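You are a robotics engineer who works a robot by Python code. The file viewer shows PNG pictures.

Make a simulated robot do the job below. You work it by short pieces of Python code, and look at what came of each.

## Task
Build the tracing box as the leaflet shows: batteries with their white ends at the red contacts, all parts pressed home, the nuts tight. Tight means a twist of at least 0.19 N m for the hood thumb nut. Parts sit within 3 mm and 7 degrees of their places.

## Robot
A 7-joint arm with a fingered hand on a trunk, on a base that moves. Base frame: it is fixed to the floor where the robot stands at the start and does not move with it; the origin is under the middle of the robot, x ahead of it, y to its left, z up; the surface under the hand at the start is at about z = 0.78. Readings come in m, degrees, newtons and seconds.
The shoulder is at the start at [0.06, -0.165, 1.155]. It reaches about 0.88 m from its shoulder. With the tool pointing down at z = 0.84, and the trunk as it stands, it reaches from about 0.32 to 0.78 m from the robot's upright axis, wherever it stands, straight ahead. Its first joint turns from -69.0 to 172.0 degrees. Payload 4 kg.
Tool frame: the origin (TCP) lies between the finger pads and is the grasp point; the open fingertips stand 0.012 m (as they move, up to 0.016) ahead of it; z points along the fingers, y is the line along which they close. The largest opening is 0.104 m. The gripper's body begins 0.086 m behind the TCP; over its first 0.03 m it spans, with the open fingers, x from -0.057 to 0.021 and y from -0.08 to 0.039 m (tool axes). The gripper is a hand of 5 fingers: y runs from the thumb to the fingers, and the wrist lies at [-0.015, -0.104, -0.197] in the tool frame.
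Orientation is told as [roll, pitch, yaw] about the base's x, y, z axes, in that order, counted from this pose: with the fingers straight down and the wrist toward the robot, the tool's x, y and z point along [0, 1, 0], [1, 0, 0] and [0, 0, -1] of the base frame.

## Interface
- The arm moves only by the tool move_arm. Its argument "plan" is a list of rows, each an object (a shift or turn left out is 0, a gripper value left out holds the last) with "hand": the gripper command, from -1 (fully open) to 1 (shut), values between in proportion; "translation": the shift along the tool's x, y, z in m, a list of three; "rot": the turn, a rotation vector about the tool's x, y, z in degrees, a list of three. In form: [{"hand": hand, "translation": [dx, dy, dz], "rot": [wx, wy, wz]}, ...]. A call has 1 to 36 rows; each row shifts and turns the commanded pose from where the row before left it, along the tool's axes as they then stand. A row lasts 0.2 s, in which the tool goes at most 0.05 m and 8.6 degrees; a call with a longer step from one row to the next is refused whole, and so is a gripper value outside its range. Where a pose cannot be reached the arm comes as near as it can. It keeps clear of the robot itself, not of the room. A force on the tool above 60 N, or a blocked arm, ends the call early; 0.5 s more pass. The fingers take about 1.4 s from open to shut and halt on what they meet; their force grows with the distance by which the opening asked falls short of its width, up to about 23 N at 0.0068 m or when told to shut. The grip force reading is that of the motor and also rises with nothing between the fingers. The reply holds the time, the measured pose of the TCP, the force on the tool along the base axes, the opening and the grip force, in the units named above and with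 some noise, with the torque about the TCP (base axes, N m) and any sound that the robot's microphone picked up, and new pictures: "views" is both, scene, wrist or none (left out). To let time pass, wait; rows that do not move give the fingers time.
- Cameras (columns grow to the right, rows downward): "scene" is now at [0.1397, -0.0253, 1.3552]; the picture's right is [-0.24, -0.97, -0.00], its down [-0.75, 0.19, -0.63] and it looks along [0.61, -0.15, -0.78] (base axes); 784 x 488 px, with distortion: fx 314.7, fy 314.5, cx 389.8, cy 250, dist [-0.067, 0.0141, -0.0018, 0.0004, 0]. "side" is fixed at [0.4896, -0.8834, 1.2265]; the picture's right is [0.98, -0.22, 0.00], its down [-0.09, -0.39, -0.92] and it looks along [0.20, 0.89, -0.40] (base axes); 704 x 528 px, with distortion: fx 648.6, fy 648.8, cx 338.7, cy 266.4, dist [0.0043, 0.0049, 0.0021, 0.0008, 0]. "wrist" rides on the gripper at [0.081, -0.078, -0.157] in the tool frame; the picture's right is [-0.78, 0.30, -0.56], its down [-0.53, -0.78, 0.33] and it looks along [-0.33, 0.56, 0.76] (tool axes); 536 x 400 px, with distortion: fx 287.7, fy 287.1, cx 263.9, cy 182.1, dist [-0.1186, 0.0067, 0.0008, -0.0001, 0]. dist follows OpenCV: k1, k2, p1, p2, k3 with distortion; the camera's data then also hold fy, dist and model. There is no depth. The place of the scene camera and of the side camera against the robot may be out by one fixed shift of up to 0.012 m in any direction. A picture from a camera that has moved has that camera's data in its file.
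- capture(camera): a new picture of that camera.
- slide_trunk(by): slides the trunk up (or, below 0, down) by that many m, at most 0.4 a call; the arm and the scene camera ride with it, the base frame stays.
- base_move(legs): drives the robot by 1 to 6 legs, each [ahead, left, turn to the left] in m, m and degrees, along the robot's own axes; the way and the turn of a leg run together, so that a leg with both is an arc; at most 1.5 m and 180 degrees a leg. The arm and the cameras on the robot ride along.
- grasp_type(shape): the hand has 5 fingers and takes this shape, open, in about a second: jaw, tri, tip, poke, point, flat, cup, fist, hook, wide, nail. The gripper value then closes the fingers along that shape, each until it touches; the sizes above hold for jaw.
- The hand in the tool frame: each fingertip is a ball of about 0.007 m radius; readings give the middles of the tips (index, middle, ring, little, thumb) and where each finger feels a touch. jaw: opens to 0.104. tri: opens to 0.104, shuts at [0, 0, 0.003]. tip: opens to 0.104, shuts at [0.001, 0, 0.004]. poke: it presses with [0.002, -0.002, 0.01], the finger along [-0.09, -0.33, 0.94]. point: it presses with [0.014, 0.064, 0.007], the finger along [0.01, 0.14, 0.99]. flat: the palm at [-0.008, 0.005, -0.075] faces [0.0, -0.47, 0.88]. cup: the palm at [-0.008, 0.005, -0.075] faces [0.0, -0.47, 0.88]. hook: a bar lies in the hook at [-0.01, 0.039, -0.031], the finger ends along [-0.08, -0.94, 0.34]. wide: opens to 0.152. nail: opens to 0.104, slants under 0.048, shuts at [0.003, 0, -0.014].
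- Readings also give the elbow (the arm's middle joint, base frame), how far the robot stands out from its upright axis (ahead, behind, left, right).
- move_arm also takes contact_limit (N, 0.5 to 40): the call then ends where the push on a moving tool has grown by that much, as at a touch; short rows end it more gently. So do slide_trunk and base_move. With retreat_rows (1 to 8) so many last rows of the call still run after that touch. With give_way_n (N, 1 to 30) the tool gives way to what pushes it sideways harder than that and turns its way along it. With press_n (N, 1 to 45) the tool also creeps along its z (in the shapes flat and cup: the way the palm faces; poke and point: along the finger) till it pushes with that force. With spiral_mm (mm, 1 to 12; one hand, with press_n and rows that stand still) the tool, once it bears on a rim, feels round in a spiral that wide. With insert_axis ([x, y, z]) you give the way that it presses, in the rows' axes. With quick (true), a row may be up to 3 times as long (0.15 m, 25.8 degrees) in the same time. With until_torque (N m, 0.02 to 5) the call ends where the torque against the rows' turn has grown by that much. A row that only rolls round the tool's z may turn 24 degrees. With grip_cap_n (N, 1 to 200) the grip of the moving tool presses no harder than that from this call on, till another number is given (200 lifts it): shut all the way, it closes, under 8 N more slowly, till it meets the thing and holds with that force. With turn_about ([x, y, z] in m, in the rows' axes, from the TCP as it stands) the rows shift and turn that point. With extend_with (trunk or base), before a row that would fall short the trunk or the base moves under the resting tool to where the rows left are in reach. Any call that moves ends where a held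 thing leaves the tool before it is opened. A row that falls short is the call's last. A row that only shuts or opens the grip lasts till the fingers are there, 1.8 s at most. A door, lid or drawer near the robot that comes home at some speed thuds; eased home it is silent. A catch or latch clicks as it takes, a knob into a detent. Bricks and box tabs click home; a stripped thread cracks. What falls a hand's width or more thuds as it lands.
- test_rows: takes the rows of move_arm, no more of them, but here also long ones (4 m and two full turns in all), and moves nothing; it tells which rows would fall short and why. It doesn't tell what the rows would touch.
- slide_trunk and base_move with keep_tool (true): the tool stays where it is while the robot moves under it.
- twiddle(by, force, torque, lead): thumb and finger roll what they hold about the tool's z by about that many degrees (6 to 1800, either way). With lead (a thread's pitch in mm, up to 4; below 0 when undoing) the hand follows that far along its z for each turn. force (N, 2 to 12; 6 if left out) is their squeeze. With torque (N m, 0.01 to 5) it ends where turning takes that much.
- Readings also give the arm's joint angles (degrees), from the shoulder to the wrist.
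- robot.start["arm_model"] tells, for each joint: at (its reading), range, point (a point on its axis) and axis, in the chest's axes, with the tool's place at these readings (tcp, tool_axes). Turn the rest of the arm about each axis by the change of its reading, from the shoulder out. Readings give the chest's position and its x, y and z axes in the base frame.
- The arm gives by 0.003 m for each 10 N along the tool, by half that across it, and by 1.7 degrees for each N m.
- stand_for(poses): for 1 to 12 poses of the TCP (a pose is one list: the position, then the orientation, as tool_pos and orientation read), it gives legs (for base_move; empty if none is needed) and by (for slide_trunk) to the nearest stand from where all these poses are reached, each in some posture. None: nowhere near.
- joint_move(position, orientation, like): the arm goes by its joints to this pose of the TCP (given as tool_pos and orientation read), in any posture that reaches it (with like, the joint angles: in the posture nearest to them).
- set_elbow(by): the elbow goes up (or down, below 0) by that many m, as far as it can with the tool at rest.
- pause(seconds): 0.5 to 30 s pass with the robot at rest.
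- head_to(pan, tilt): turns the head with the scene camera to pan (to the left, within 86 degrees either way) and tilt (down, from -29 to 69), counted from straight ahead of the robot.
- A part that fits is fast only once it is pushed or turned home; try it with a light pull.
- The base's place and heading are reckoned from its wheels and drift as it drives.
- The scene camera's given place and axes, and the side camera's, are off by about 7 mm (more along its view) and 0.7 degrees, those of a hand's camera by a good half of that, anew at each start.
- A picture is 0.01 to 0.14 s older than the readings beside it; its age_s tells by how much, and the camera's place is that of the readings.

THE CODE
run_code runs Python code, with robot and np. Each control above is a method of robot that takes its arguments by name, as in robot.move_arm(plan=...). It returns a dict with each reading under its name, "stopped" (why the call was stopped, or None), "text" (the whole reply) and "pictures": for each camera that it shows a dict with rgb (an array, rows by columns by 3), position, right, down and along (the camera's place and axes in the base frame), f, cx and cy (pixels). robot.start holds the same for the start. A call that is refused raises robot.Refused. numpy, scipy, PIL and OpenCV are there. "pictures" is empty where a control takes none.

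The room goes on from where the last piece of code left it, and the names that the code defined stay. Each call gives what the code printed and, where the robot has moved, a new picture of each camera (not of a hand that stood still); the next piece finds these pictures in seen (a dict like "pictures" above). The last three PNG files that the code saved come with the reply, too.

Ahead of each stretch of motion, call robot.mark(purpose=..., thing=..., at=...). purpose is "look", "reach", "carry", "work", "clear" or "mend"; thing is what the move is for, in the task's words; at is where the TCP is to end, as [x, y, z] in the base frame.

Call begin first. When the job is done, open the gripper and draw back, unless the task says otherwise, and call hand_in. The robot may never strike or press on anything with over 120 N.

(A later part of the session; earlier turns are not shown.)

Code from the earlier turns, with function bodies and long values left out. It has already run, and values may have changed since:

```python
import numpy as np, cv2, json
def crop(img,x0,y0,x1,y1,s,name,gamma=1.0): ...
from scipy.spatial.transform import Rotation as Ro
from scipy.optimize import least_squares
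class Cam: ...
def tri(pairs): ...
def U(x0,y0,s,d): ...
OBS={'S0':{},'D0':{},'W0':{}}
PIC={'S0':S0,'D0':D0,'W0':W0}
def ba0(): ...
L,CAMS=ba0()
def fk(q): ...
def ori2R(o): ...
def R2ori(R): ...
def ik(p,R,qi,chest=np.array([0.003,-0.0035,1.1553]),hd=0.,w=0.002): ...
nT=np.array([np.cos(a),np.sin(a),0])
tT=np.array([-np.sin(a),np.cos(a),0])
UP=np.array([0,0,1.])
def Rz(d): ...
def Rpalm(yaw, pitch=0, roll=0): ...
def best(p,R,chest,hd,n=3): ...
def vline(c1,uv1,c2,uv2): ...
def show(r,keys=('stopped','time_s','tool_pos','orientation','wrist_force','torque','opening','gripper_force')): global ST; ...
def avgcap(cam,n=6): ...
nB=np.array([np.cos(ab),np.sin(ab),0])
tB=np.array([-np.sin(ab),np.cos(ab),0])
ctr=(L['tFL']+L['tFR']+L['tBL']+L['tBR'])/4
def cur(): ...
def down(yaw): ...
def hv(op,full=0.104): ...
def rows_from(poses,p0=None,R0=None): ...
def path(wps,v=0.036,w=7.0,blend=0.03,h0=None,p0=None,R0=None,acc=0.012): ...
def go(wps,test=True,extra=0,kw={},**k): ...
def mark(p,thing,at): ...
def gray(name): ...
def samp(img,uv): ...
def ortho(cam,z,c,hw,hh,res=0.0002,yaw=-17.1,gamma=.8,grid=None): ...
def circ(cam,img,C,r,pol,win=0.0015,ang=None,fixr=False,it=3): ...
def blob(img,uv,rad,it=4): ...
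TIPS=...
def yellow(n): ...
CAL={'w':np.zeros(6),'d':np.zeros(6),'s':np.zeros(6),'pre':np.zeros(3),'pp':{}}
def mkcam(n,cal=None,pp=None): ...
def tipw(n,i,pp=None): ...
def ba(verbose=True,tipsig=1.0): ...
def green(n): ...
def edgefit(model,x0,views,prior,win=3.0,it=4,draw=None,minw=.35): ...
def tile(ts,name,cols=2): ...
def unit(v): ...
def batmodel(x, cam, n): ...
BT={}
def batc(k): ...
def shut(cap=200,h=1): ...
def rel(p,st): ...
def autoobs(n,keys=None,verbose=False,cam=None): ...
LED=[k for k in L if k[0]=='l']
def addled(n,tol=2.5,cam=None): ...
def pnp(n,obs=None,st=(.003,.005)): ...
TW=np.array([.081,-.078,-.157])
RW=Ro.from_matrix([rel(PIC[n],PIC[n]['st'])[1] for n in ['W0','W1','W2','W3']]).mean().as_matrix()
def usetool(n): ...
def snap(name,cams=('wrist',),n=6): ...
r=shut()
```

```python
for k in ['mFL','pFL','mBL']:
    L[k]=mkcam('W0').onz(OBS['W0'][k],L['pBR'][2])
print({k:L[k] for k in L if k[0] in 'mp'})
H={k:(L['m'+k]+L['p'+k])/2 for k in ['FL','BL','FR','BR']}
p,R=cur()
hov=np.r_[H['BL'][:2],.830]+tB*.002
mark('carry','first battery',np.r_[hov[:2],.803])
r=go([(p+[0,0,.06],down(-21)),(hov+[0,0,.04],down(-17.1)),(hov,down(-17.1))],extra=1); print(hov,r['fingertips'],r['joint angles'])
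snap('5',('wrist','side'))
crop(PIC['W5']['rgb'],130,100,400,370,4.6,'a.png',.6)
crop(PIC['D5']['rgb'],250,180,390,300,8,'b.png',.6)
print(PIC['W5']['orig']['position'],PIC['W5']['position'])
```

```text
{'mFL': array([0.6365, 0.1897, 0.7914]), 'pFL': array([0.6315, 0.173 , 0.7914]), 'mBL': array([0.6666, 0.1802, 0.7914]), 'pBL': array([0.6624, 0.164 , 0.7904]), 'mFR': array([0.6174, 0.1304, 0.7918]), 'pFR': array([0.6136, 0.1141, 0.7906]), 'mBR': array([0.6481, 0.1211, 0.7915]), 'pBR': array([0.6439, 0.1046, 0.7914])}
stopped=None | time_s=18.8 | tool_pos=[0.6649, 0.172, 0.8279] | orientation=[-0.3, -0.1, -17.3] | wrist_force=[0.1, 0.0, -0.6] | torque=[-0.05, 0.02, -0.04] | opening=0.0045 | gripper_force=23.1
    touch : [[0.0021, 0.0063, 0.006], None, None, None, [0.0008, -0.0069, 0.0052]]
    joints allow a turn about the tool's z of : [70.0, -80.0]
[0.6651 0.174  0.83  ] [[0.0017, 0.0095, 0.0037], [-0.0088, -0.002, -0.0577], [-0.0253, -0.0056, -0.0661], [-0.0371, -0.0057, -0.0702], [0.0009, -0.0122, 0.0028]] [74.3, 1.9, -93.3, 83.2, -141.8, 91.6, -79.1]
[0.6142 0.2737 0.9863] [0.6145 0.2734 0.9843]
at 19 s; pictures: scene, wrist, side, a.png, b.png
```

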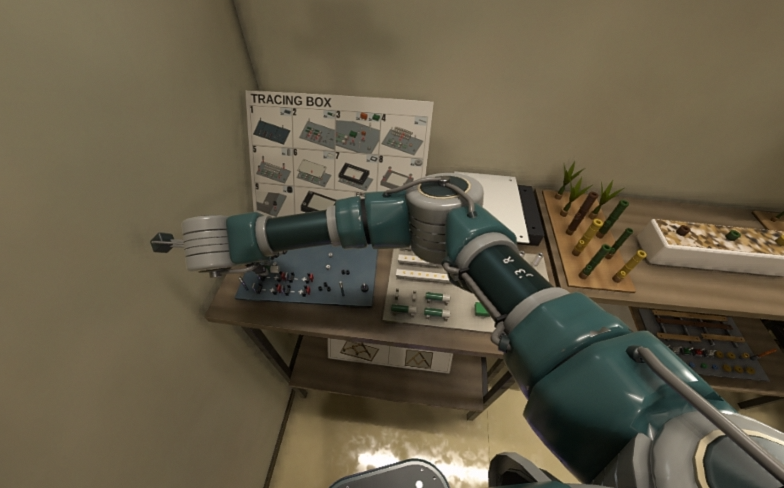

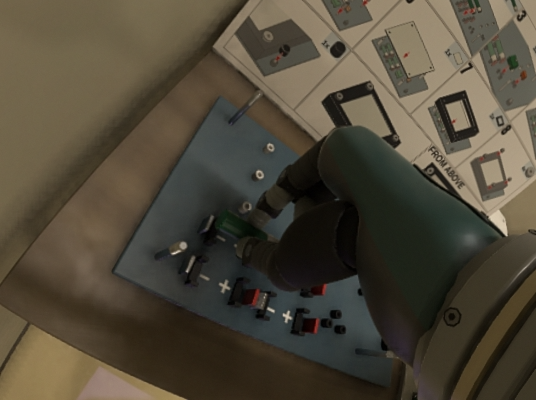

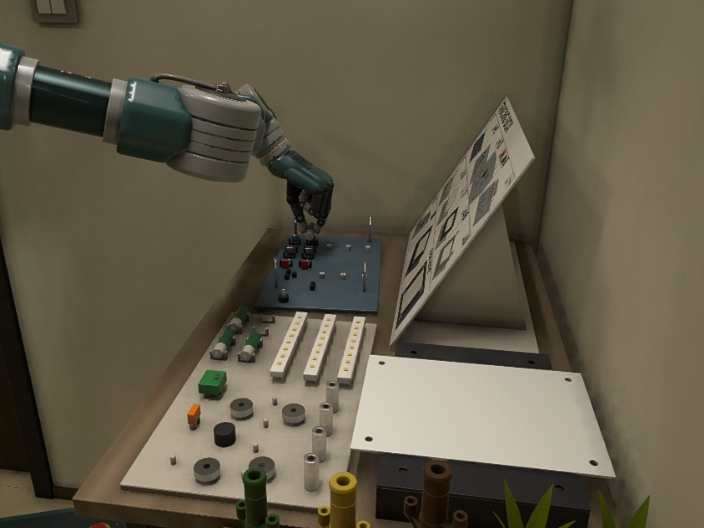

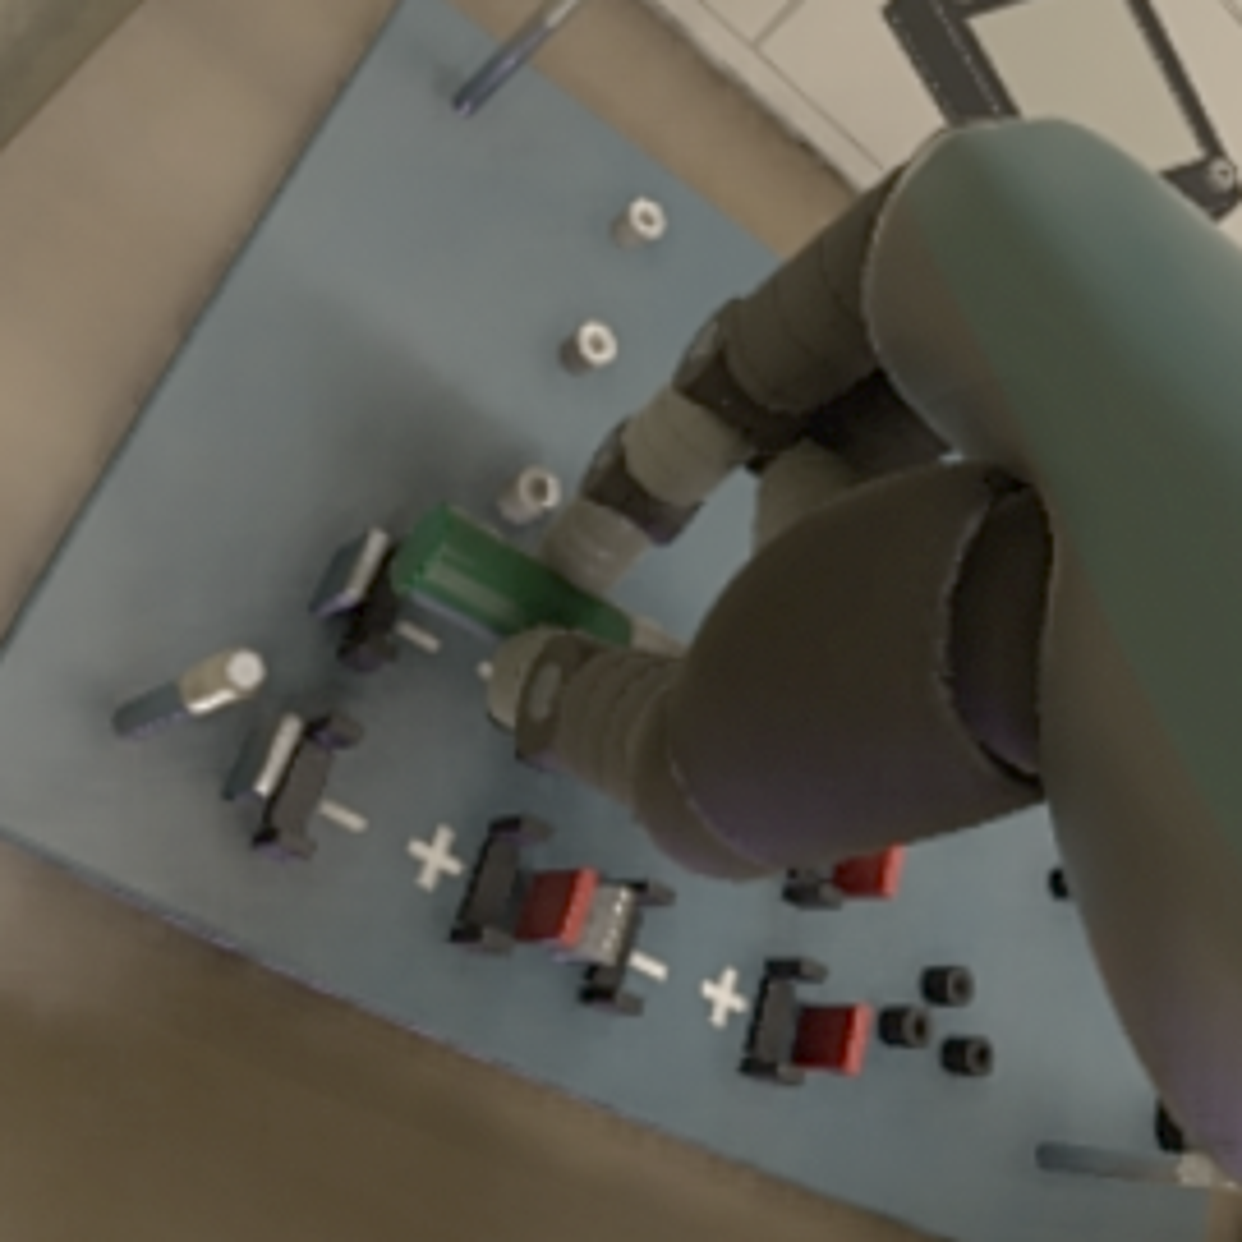

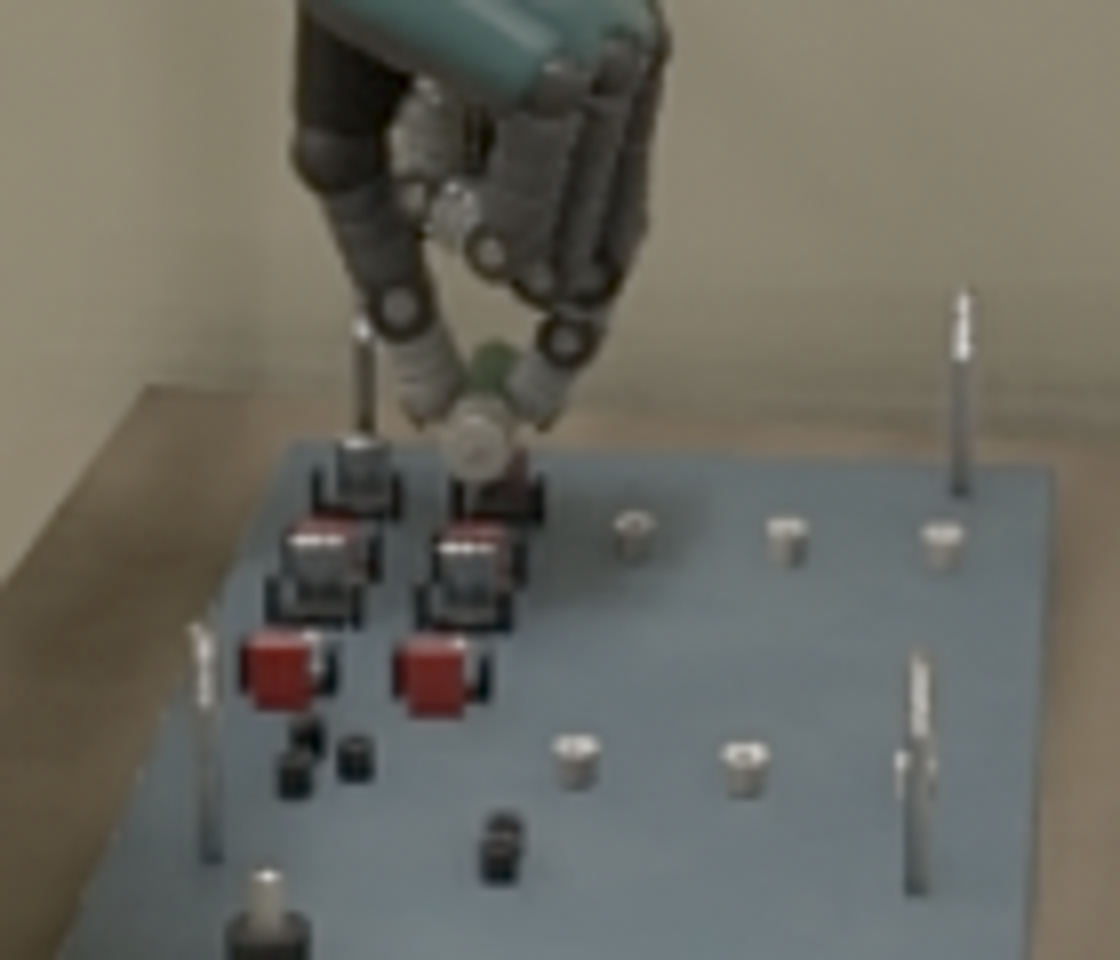

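```python
OBS['W5']=U(130,100,4.6,dict(sL1=(538,488),sL2=(596,343),sL3=(646,218),bBL=(461,107),tFL=(244,668),bFL=(125,722),mFL=(343,816),pFL=(435,858),mFR=(648,966),pFR=(724,997),mBL=(417,637),g1=(919,1027),g2=(960,987),g3=(980,1056),bFR=(1045,1157),
  kFL=(281,755),rFL=(578,908),rFR=(856,1039),kBL=(362,569)))
OBS['D0'].update(U(240,200,8,dict(kFL=(443,281),kBL=(585,283),rFL=(403,362),rFR=(358,475))))
import re
def ba(verbose=True,tipsig=1.0,st=.0008,sr=.002):
    names=sorted(k for k in set(sum([list(o) for o in OBS.values()],[])) if sum(k in o for o in OBS.values())>=2)
    ix={k:i for i,k in enumerate(names)}
    ws=[n for n in OBS if n[0]=='W']; nb=21+6*len(ws)
    X0=np.array([L[k] if k in L else tri([(mkcam(c),OBS[c][k]) for c in OBS if k in OBS[c]]) for k in names])
    def unp(x): return {'w':x[:6],'d':x[6:12],'s':x[12:18],'pre':x[18:21],'pp':{n:x[21+6*i:27+6*i] for i,n in enumerate(ws)}}
    sig=np.r_[[.003]*3,[.005]*3,[.008]*3,[.008]*3,[.008]*3,[.008]*3,.006,.006,.008,np.tile([st]*3+[sr]*3,len(ws))]
    ob={c:([ix[k] for k in OBS[c] if k in ix],np.array([OBS[c][k] for k in OBS[c] if k in ix])) for c in OBS}
    def res(x):
        cal=unp(x); X=x[nb:].reshape(-1,3); r=[x[:nb]/sig]
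        for c in OBS:
            if len(ob[c][0]): r.append(((mkcam(c,cal).proj(X[ob[c][0]])-ob[c][1])/.25).ravel())
        for c in TIPS:
            cam=mkcam(c,cal); pp=cal['pp'].get('W'+c[1:])
            for i,uv in TIPS[c].items(): r.append((cam.proj(tipw(c,i,pp))[0]-uv)/(tipsig if c[0]=='W' else tipsig*.6))
        return np.concatenate(r)
    x=np.r_[CAL['w'],CAL['d'],CAL['s'],CAL['pre'],np.concatenate([CAL['pp'].get(n,np.zeros(6)) for n in ws]),X0.ravel()]
    for it in range(5):
        r=res(x); J=np.zeros((len(r),len(x)))
        for j in range(nb): d=x.copy(); d[j]+=1e-6; J[:,j]=(res(d)-r)/1e-6
        own=np.full(len(r),-1); k=nb
        for c in OBS: m=len(ob[c][0]); own[k:k+2*m]=np.repeat(ob[c][0],2); k+=2*m
        rows=np.where(own>=0)[0]
        for a in range(3): d=x.copy(); d[nb+a::3]+=1e-6; J[rows,nb+3*own[rows]+a]=((res(d)-r)/1e-6)[rows]
        w=1/(1+(r/2.)**2) if it>1 else 1/np.sqrt(1+(r/4)**2); w[:nb]=1
        Hh=J.T@(J*w[:,None])+np.eye(len(x))*1; x=x-np.linalg.solve(Hh,J.T@(w*r))
    CAL.update(unp(x)); X=x[nb:].reshape(-1,3); sd=np.sqrt(np.diag(np.linalg.inv(Hh)))
    for k in names: L[k]=X[ix[k]]
    print('wrist',CAL['w']*1e3,'sd',sd[:6]*1e3)
    for c in OBS:
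        e={k:np.linalg.norm(mkcam(c).proj(L[k])[0]-OBS[c][k]) for k in OBS[c] if k in ix}
        if verbose and e: print(c,len(e),round(np.median(list(e.values())),2),{k:round(float(v),1) for k,v in e.items() if v>.7},(CAL['pp'][c]*1e3).round(1) if c in CAL['pp'] else '')
    if verbose:
      print({c:[(mkcam(c).proj(tipw(c,i,CAL['pp'].get('W'+c[1:])))[0]-uv).round(1).tolist() for i,uv in TIPS[c].items()] for c in TIPS})
    frame()
def frame():
    global ctr,nB,tB,YB
    d=sum(L['sL'+i]-L['sR'+i] for i in '123')+L['tFL']-L['tFR']+L['tBL']-L['tBR']+L['pFL']-L['pFR']; d[2]=0; tB=unit(d); nB=np.cross(tB,UP); YB=np.degrees(np.arctan2(nB[1],nB[0]))
    ctr=sum(L['s'+a+i] for a in 'LR' for i in '123')/6-nB*.0322; ctr[2]=0
def B(p): p=np.array(p)-ctr; return (np.array([p@nB,p@tB,p[2]])*1e3).round(2)
def fromB(n,t,z): return ctr+nB*n*1e-3+tB*t*1e-3+UP*z*1e-3
ba(); print(YB)
for k in ['sL1','sL2','sL3','sR1','sR2','sR3','tFL','tFR','tBL','tBR','bFL','bFR','bBL','bBR','shaft','mFL','pFL','mFR','pFR','mBL','pBL','mBR','pBR','kFL','kBL','rFL','rFR','g1','g2','g3','f1','f2']: print(k,B(L[k]))
def tcp(n):
    st=PIC[n]['st']; pp=CAL['pp'].get(n,np.zeros(6)); return np.array(st['tool_pos'])+pp[:3],Ro.from_rotvec(pp[3:]).as_matrix()@ori2R(st['orientation'])
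p,R=tcp('W5'); print('tcp',B(p))
tile([ortho(mkcam('W5'),L['kFL'][2],fromB(-50,30,0),.08,.035,.000125,YB,.6),ortho(mkcam('W1'),L['kFL'][2],fromB(-50,30,0),.08,.035,.000125,YB,.6)],'a.png',1)
```

```text
wrist [ 3.8001  0.5221 -1.1942 -1.7899  0.0459 -1.625 ] sd [0.6106 0.5815 0.6227 2.4975 2.3601 2.2442]
S0 53 0.21 {'dcFR': 0.8} 
D0 74 0.08 {} 
W0 55 0.08 {'cBR': 0.8, 'trFL': 0.7} [ 0.1 -0.1 -0.3  0.4 -0.2 -0.1]
W2 26 0.13 {'trBL': 0.8} [ 0.7  0.3  0.4  1.1 -1.  -0.5]
W1 54 0.1 {'cFR': 0.9} [ 0.3  0.1 -0.5 -0.4  2.1 -0.8]
W3 20 0.11 {'trFL': 1.3} [-0.8 -0.8 -0.7 -1.2  0.2  1.7]
W5 19 0.08 {} [-0.1  0.3  1.1 -0.4 -0.7 -0.3]
{'W1': [[-0.7, 1.3]], 'W2': [[-0.2, -0.4], [1.5, -0.4]], 'D1': [[-0.4, 0.4], [-0.2, 0.8]], 'D2': [[-0.8, -0.3], [0.3, -0.9]], 'W3': [[0.6, -1.4]]}
-17.228017606151575
sL1 [ -1.64  59.71 796.91]
sL2 [ 32.21  59.62 796.93]
sL3 [ 66.09  59.59 796.69]
sR1 [ -1.69 -59.68 796.53]
sR2 [ 32.15 -59.66 796.44]
sR3 [ 66.08 -59.57 796.3 ]
tFL [-67.06 102.65 838.62]
tFR [ -67.07 -102.33  837.43]
tBL [ 67.66 101.67 838.24]
tBR [  67.83 -102.97  837.79]
bFL [-67.34 103.06 788.08]
bFR [ -68.3  -102.97  789.64]
bBL [ 68.2  102.57 788.81]
bBR [  67.9  -103.19  788.59]
shaft [ -49.58 -145.42  807.71]
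mFL [-65.48  66.84 789.97]
pFL [-64.96  49.68 789.73]
mFR [-65.74   5.04 789.7 ]
pFR [-64.99 -12.19 789.83]
mBL [-33.68  66.89 789.43]
pBL [-32.72  50.18 788.64]
mBR [-33.83   4.92 789.92]
pBR [-32.96 -12.06 789.86]
kFL [-65.09  84.03 803.88]
kBL [-34.28  84.71 804.05]
rFL [-66.01  31.11 805.57]
rFR [-65.85 -30.31 805.44]
g1 [-56.73 -53.15 796.91]
g2 [-45.75 -62.06 797.04]
g3 [-56.54 -70.94 796.95]
f1 [-12.84 -94.78 798.38]
f2 [ -12.74 -104.62  797.57]
tcp [-33.88  59.14 829.01]
at 19 s; pictures: a.png
```

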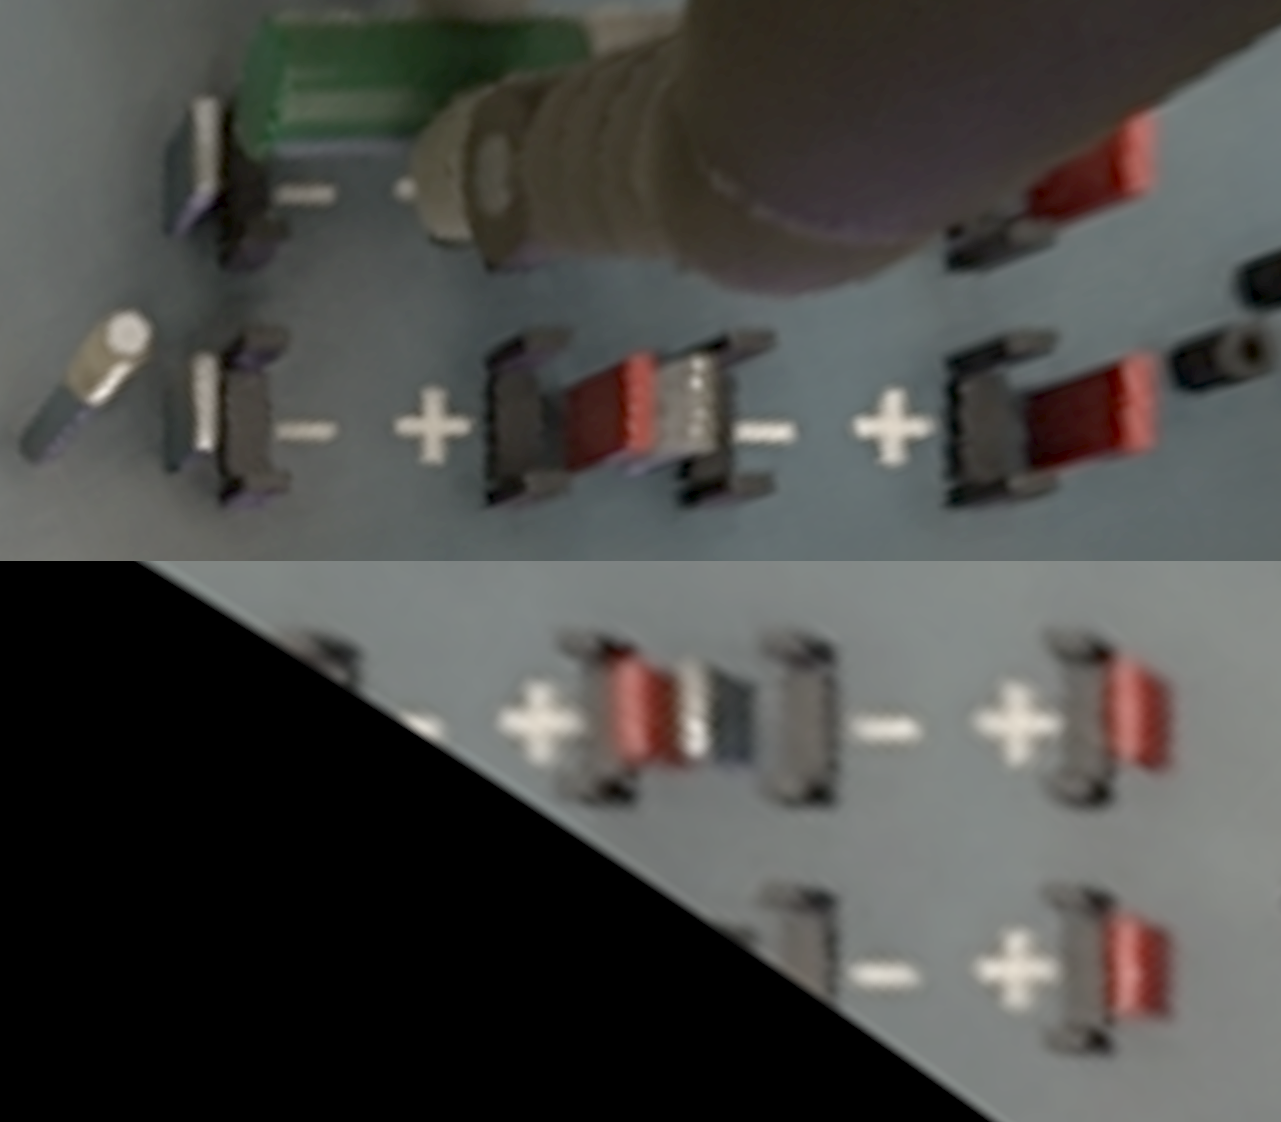

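```python
def view(n,x0,y0,x1,y1,s,pts=None,gamma=.6,cam=None,rad=1):
    im=cv2.resize(np.clip(255*(PIC[n]['f32'][y0:y1,x0:x1]/255.)**gamma,0,255).astype(np.uint8),None,fx=s,fy=s,interpolation=cv2.INTER_CUBIC)
    if pts is not None:
        cam=cam or mkcam(n)
        for p in cam.proj(pts): cv2.circle(im,(int((p[0]+.5-x0)*s*8),int((p[1]+.5-y0)*s*8)),rad*8,(255,0,0),-1,cv2.LINE_AA,3)
    return im
def cylpts(c,ax,r,ss,cam,m=36):
    ax=unit(ax); e1=unit(np.cross(ax,[.3,.1,1.])); e2=np.cross(ax,e1); th=np.linspace(0,2*np.pi,m,endpoint=False)[:,None]
    P=[c+s*ax+r*(np.cos(th)*e1+np.sin(th)*e2) for s in ss]
    A=c+np.linspace(min(ss),max(ss),24)[:,None]*ax; sd=unit(np.cross(ax,A-cam.t)); return np.vstack(P+[A+r*sd,A-r*sd])
def green(n):
    f=PIC[n]['f32']; return f[...,1]-.5*f[...,0]-.5*f[...,2]-0.12*f.mean(2)
def lum(n): return np.sqrt(PIC[n]['f32'].mean(2))*16
for k in ['FL','BL','FR','BR']:
    vs=[(n,mkcam(n),green(n),1) for n in (['W0','W1','W2','W3','D0'] if k!='BR' else ['W0','W1','D0'])]
    x,e=edgefit(batmodel,BT[k],vs,[.01,.01,.01,.1,.002,.002,.005])
    BT[k]=x; print(k,x[:3],np.degrees(x[3]),x[5:],round(e,2),x[:3]@nT,x[:3]@tT)
CAL['pp']['W4']=CAL['pp']['W3']
p4,R4=tcp('W4'); cb=R4.T@(batc('BL')-p4); print('in hand',cb*1e3)
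p5,R5=tcp('W5'); c5=p5+R5@(cb+[0,0,.001]); a5=R5@R4.T@tT; print(B(c5))
tile([view('W4',205,195,285,255,8,cylpts(batc('BL'),tT,.007,[.025,-.01],mkcam('W4'))),view('W5',205,195,285,255,8,cylpts(c5,a5,.007,[.025,-.01],mkcam('W5'))),view('W5',205,195,285,255,8),view('D5',290,212,330,245,16,cylpts(c5,a5,.007,[.025,-.025],mkcam('D5')))],'a.png')
```

```text
FL [ 0.521  -0.0763  0.8006] -21.459937323917202 [0.0068 0.017 ] 0.15 0.5137503860143348 0.11550545511282702
BL [ 0.5546 -0.0892  0.8006] -21.092080132009734 [0.0067 0.0169] 0.14 0.5497362613678898 0.11551455463566178
FR [ 0.4971 -0.1378  0.8007] -21.153150707324883 [0.0068 0.0167] 0.12 0.513502338931581 0.0494733766904994
BR [ 0.5307 -0.1507  0.8011] -21.381326404599037 [0.0066 0.0168] 0.1 0.5494117638811262 0.04948461580706042
in hand [-0.1668  0.3939  5.7024]
[-33.47  58.93 822.31]
at 19 s; pictures: a.png
```

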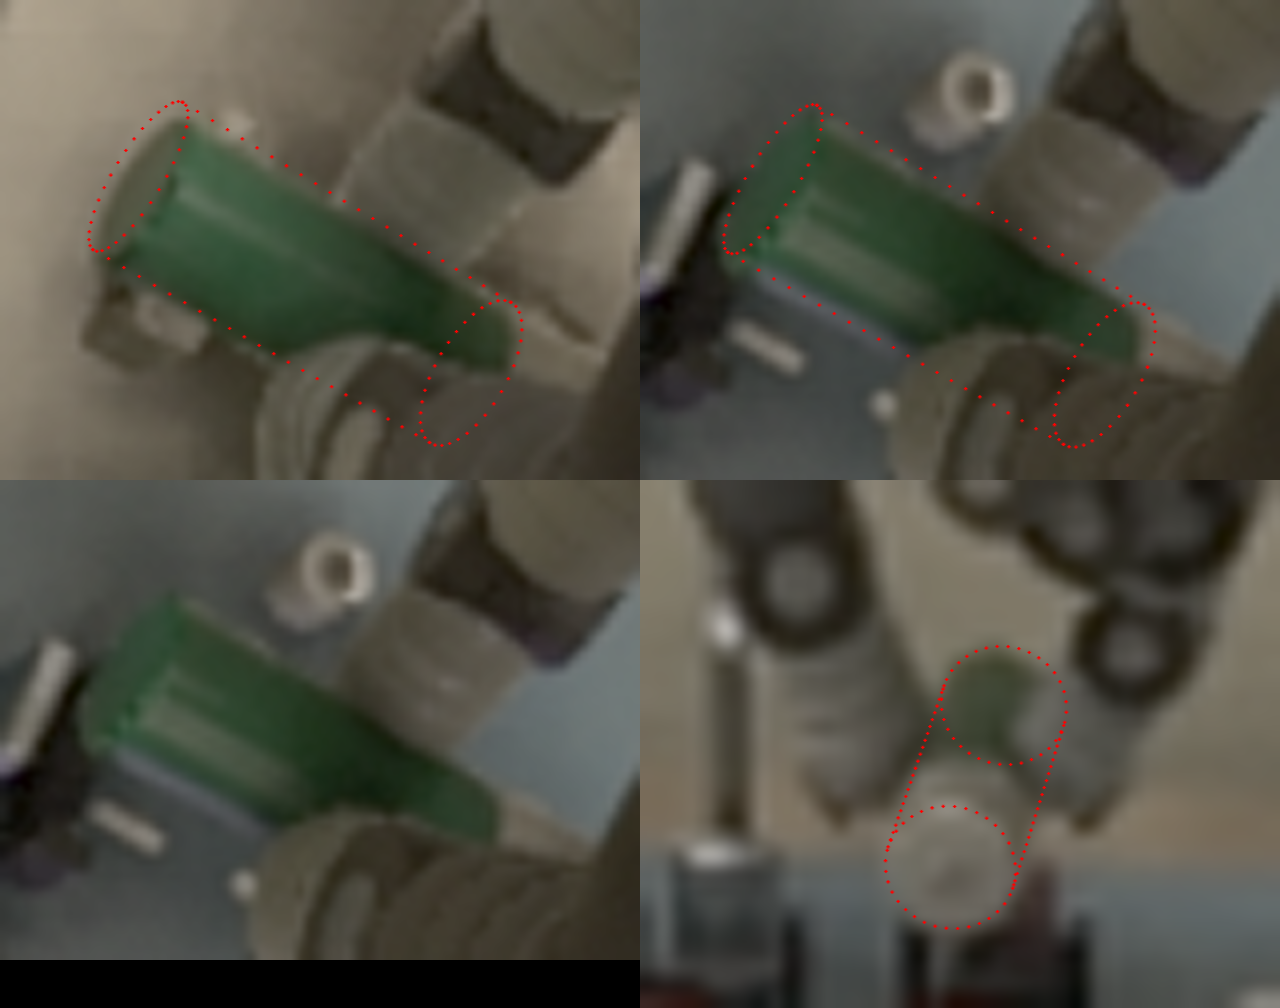

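```python
def dmove(ds,dR=None,hand=None,**kw):
    """ds: list of world-frame steps"""
    R=cur()[1]; rows=[]
    for i,d in enumerate(ds):
        row={'translation':[float(v) for v in R.T@np.array(d,float)]}
        if dR is not None and i==0:
            row['rot']=[float(v) for v in R.T@np.array(dR,float)]; R=Ro.from_rotvec(np.radians(dR)).as_matrix()@R
        if hand is not None: row['hand']=hand
        rows.append(row)
    r=show(robot.move_arm(plan=rows,**kw)); print('    B',B(r['tool_pos']),'tips',r['fingertips'][0],r['fingertips'][4]); return r
def vB(n,t,z): return (nB*n+tB*t+UP*z)*1e-3
mark('carry','first battery',fromB(-33.4,57.9,805))
r=dmove([vB(.6,-1.3,-4)]+[vB(0,0,-3)]*7,contact_limit=4); print(r['text'])
snap('6',('wrist','side'))
tile([view('W6',185,175,305,275,6),view('D6',285,215,335,260,13)],'a.png')
```

```text
stopped=stopped in row 8: the force on the tool changed by as much as was asked; the commanded pose now lies on the row's line, as far along as the tool got | time_s=20.8 | tool_pos=[0.6649, 0.1701, 0.812] | orientation=[-0.3, 0.0, -17.3] | wrist_force=[-0.3, -0.2, -0.8] | torque=[0.03, -0.01, 0.02] | opening=0.0044 | gripper_force=23.2
    touch : [[0.0016, 0.0064, 0.0059], None, None, None, [0.0011, -0.0067, 0.0048]]
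    joints allow a turn about the tool's z of : [70.0, -80.0]
    stopped in row 8 : the force on the tool changed by as much as was asked; the commanded pose now lies on the row's line, as far along as the tool got
    B [-33.11  57.05 812.  ] tips [0.0017, 0.0095, 0.0037] [0.002, -0.012, 0.003]
time_s: 20.8
tool_pos: [0.6649, 0.1701, 0.812]
orientation: [-0.3, 0.0, -17.3]
wrist_force: [-0.3, -0.2, -0.8]
torque: [0.03, -0.01, 0.02]
opening: 0.0044
gripper_force: 23.2
shape: tip
fingertips: [[0.0017, 0.0095, 0.0037], [-0.0088, -0.002, -0.0577], [-0.0253, -0.0056, -0.0661], [-0.0371, -0.0057, -0.0702], [0.002, -0.012, 0.003]]
touch: [[0.0016, 0.0064, 0.0059], -, -, -, [0.0011, -0.0067, 0.0048]]
joint angles: [73.2, 1.9, -94.6, 82.3, -142.7, 90.0, -78.5]
elbow: [0.4919, -0.1228, 1.056]
joints allow a turn about the tool's z of: [70.0, -80.0]
trunk travel left (down, up): [-0.651, 0.259]
robot x, y, heading: [0.1095, 0.0341, 0.0]
stands out: [0.598, 0.24, 0.24, 0.24]
chest position: [0.113, 0.0348, 1.1555]
chest axes: [[1.0, -0.0014, -0.003], [0.0014, 1.0, 0.0007], [0.003, -0.0007, 1.0]]
head pan, tilt: [-14.1, 50.8]
stopped in row 8: the force on the tool changed by as much as was asked; the commanded pose now lies on the row's line, as far along as the tool got
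at 21 s; pictures: scene, wrist, side, a.png
```

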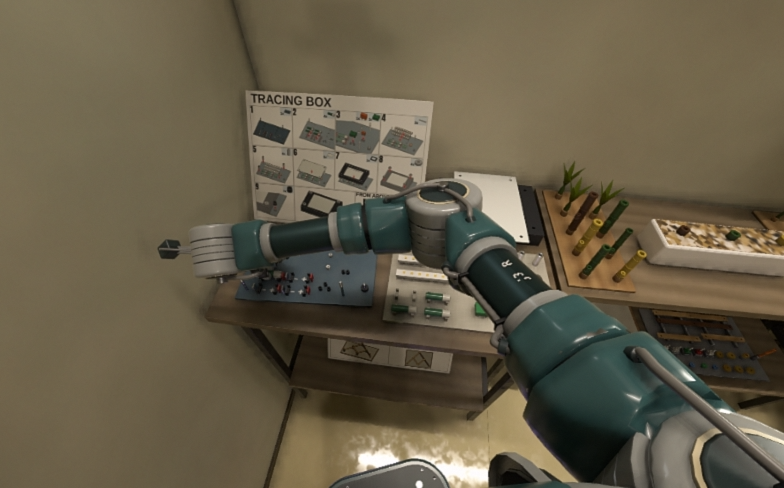

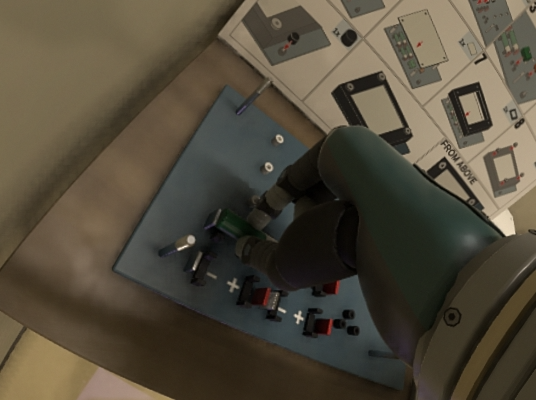

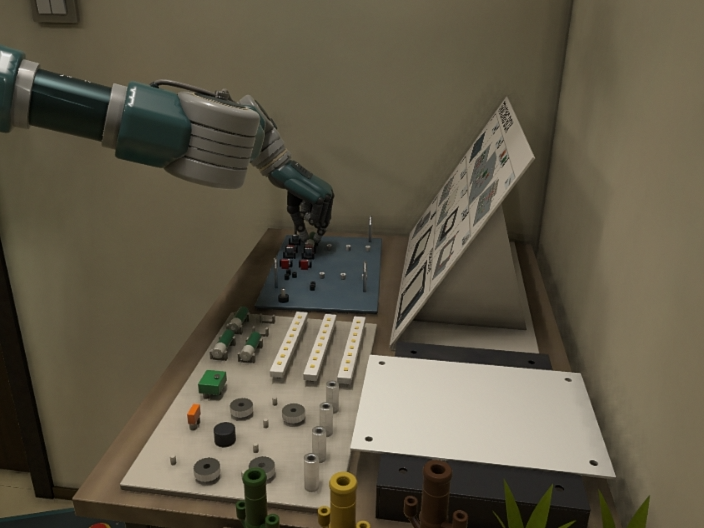

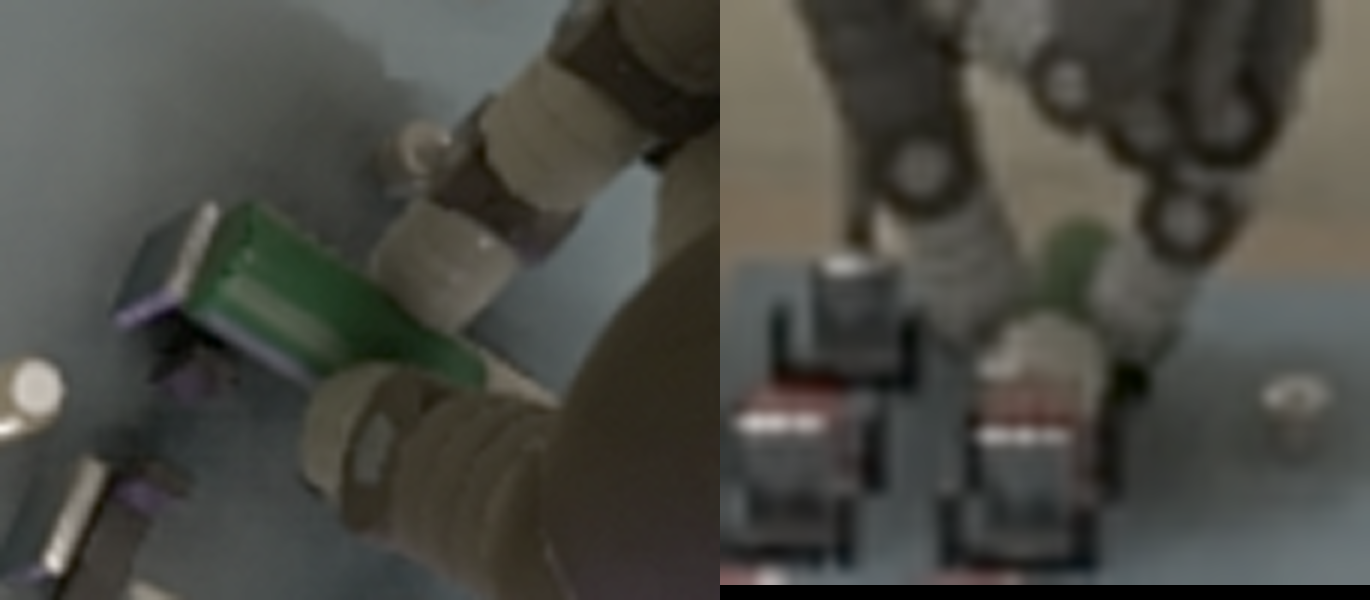

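```python
def press(n,rows=6,**kw):
    r=show(robot.move_arm(plan=[{'translation':[0,0,0]}]*rows,press_n=n,**kw)); print('    B',B(r['tool_pos']),'tips',r['fingertips'][0],r['fingertips'][4]); return r
mark('work','first battery',fromB(-33.4,57.9,803))
r=press(14,7)
snap('7',('wrist','side'))
tile([view('W7',185,175,305,275,6),view('D7',285,215,335,260,13)],'a.png')
```

```text
stopped=None | time_s=22.4 | tool_pos=[0.6666, 0.1717, 0.8064] | orientation=[0.0, -0.2, -17.4] | wrist_force=[-3.2, -1.4, 13.9] | torque=[0.0, 0.03, -0.02] | opening=0.0045 | gripper_force=22.2
    mean force : [-2.27, -1.72, 9.98]
    touch : [[0.0019, 0.0064, 0.0061], None, None, None, [0.0028, -0.0068, 0.0051]]
    joints allow a turn about the tool's z of : [70.0, -80.0]
    heard : snap
    B [-31.96  59.08 806.4 ] tips [0.0017, 0.0095, 0.0037] [0.0019, -0.0121, 0.0033]
at 22 s; pictures: scene, wrist, side, a.png
```

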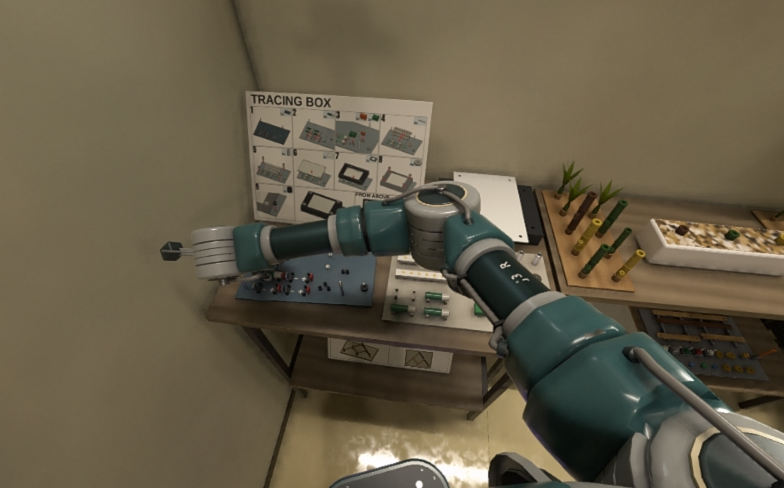

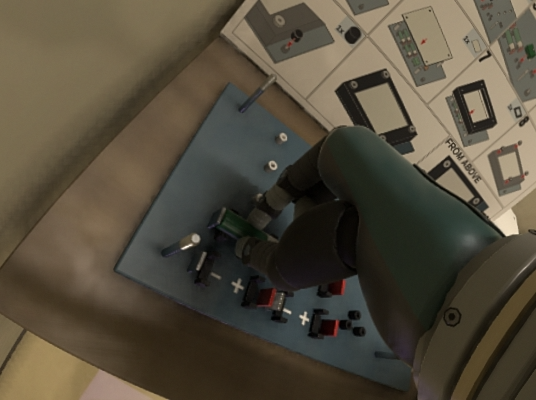

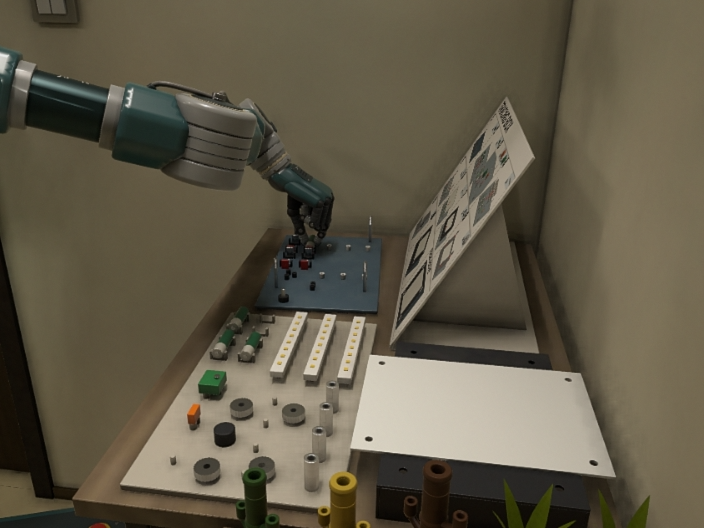

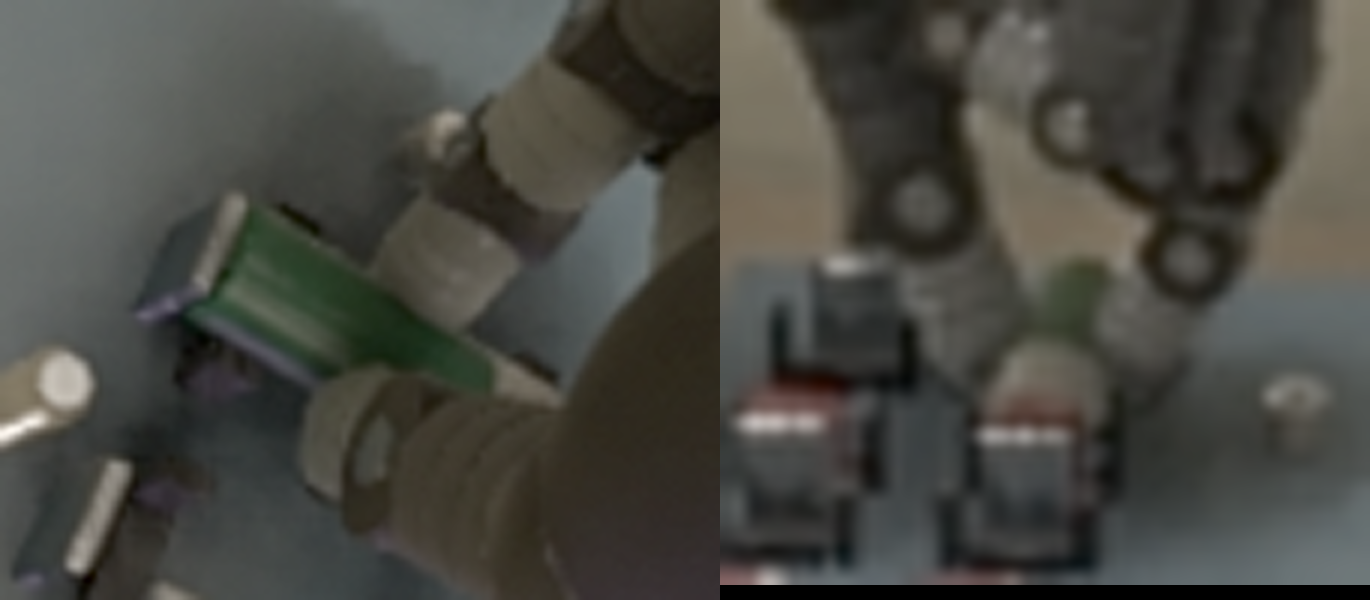

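```python
KEY='fingertips at the last pose, as now bent (base frame)'
def cmdpose():
    F=np.array(ST['fingertips']); p,R=cur(); D=[np.zeros(3),[0,0,-.1],[-.1,0,-.1003],[.0003,-.1,-.1006],[-.0004,-.0004,-.0005]]; A=[];Q=[]
    for d in D:
        t=robot.test_rows(plan=[{'translation':[float(v) for v in d]}])
        if KEY in t: A.append(F+d); Q.append(np.array(t[KEY]))
    A=np.vstack(A);Q=np.vstack(Q); Rr=Ro.align_vectors(Q-Q.mean(0),A-A.mean(0))[0].as_matrix(); pp=Q.mean(0)-Rr@A.mean(0)
    return pp,Rr,np.abs(A@Rr.T+pp-Q).max()
pc,Rc,e=cmdpose(); print(B(pc),R2ori(Rc),e,B(cur()[0]))
```

```text
[-32.59  58.1  799.3 ] [ -0.0776  -0.0744 -17.1346] 0.0007905519494827429 [-31.96  59.08 806.4 ]
at 22 s; pictures: scene, wrist, side
```

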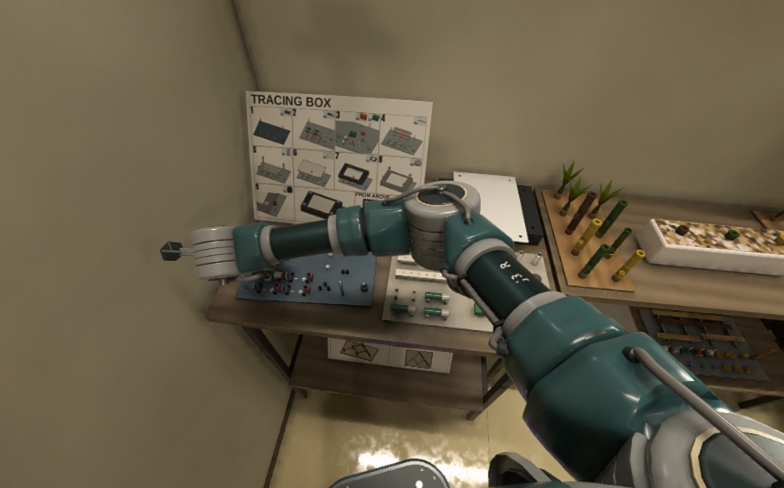

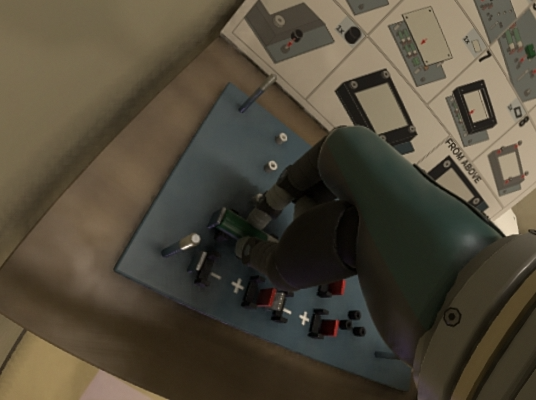

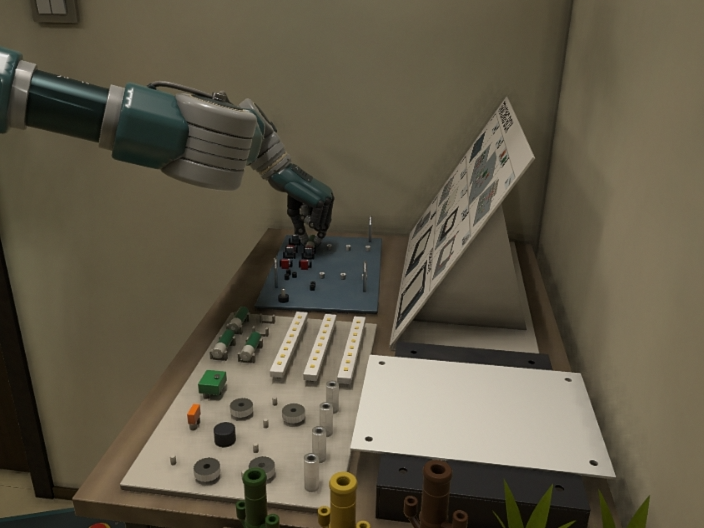

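```python
def run(rows,test=True,**kw):
    if test:
        t=robot.test_rows(plan=rows[:36])
        if not t['text'].startswith('every row'): print('TEST:',t['text']); raise RuntimeError('reach')
    while rows:
        r=show(robot.move_arm(plan=rows[:36],**kw)); rows=rows[36:]
        if r['stopped']: break
    print('    B',B(r['tool_pos']),'q',r['joint angles'],'elbow',r['elbow'])
    return r
def go(wps,extra=0,kw={},**k):
    p0,R0,_=cmdpose()
    return run(rows_from(path(wps,p0=p0,R0=R0,**k),p0,R0)+[{'translation':[0,0,0]} for _ in range(extra)],**kw)
def release(op,thing,keep=0.001,full=.104):
    pc,Rc,_=cmdpose(); p,R=cur(); dz=max(0,p[2]-keep-pc[2])
    mark('clear',thing,p)
    rows=([{'translation':[float(v) for v in Rc.T@[0,0,dz]]}] if dz>.001 else [])+[{'hand':hv(op,full)}]
    r=run(rows,test=False); print('    tips',r['fingertips'][0],r['fingertips'][4]); return r
release(.0195,'first battery')
p,R=cur(); g=batc('BR'); g[2]=.8047
mark('reach','second battery',g)
r=go([(np.r_[p[:2],.875],down(YB)),(g+[0,0,.06],down(-21.3)),(g,down(-21.3))],extra=1); print(g)
snap('8')
tile([view('W8',0,0,400,360,3,gamma=.7)],'a.png')
```

```text
stopped=None | time_s=24.1 | tool_pos=[0.6649, 0.1728, 0.806] | orientation=[-0.2, -0.1, -17.3] | wrist_force=[-0.1, -0.2, 0.3] | torque=[0.01, 0.01, -0.03] | opening=0.0194 | gripper_force=0.0
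    joints allow a turn about the tool's z of : [70.0, -80.0]
    B [-33.91  59.63 806.  ] q [72.8, 1.7, -95.1, 81.6, -143.0, 89.3, -78.2] elbow [0.4956, -0.1175, 1.051]
    tips [0.0003, 0.0171, 0.0046] [0.0001, -0.0184, 0.0022]
stopped=None | time_s=27.8 | tool_pos=[0.5276, -0.1562, 0.8044] | orientation=[0.1, 0.0, -21.3] | wrist_force=[0.6, 0.0, 0.0] | torque=[0.0, -0.01, -0.01] | opening=0.0191 | gripper_force=0.1
    joints allow a turn about the tool's z of : [280.0, -70.0]
    B [ -67.61 -295.28  804.4 ] q [67.0, 63.1, -99.2, 133.7, -155.9, 82.7, -77.1] elbow [0.3228, -0.4246, 1.0868]
[ 0.528  -0.1577  0.8047]
at 28 s; pictures: scene, wrist, side, a.png
```

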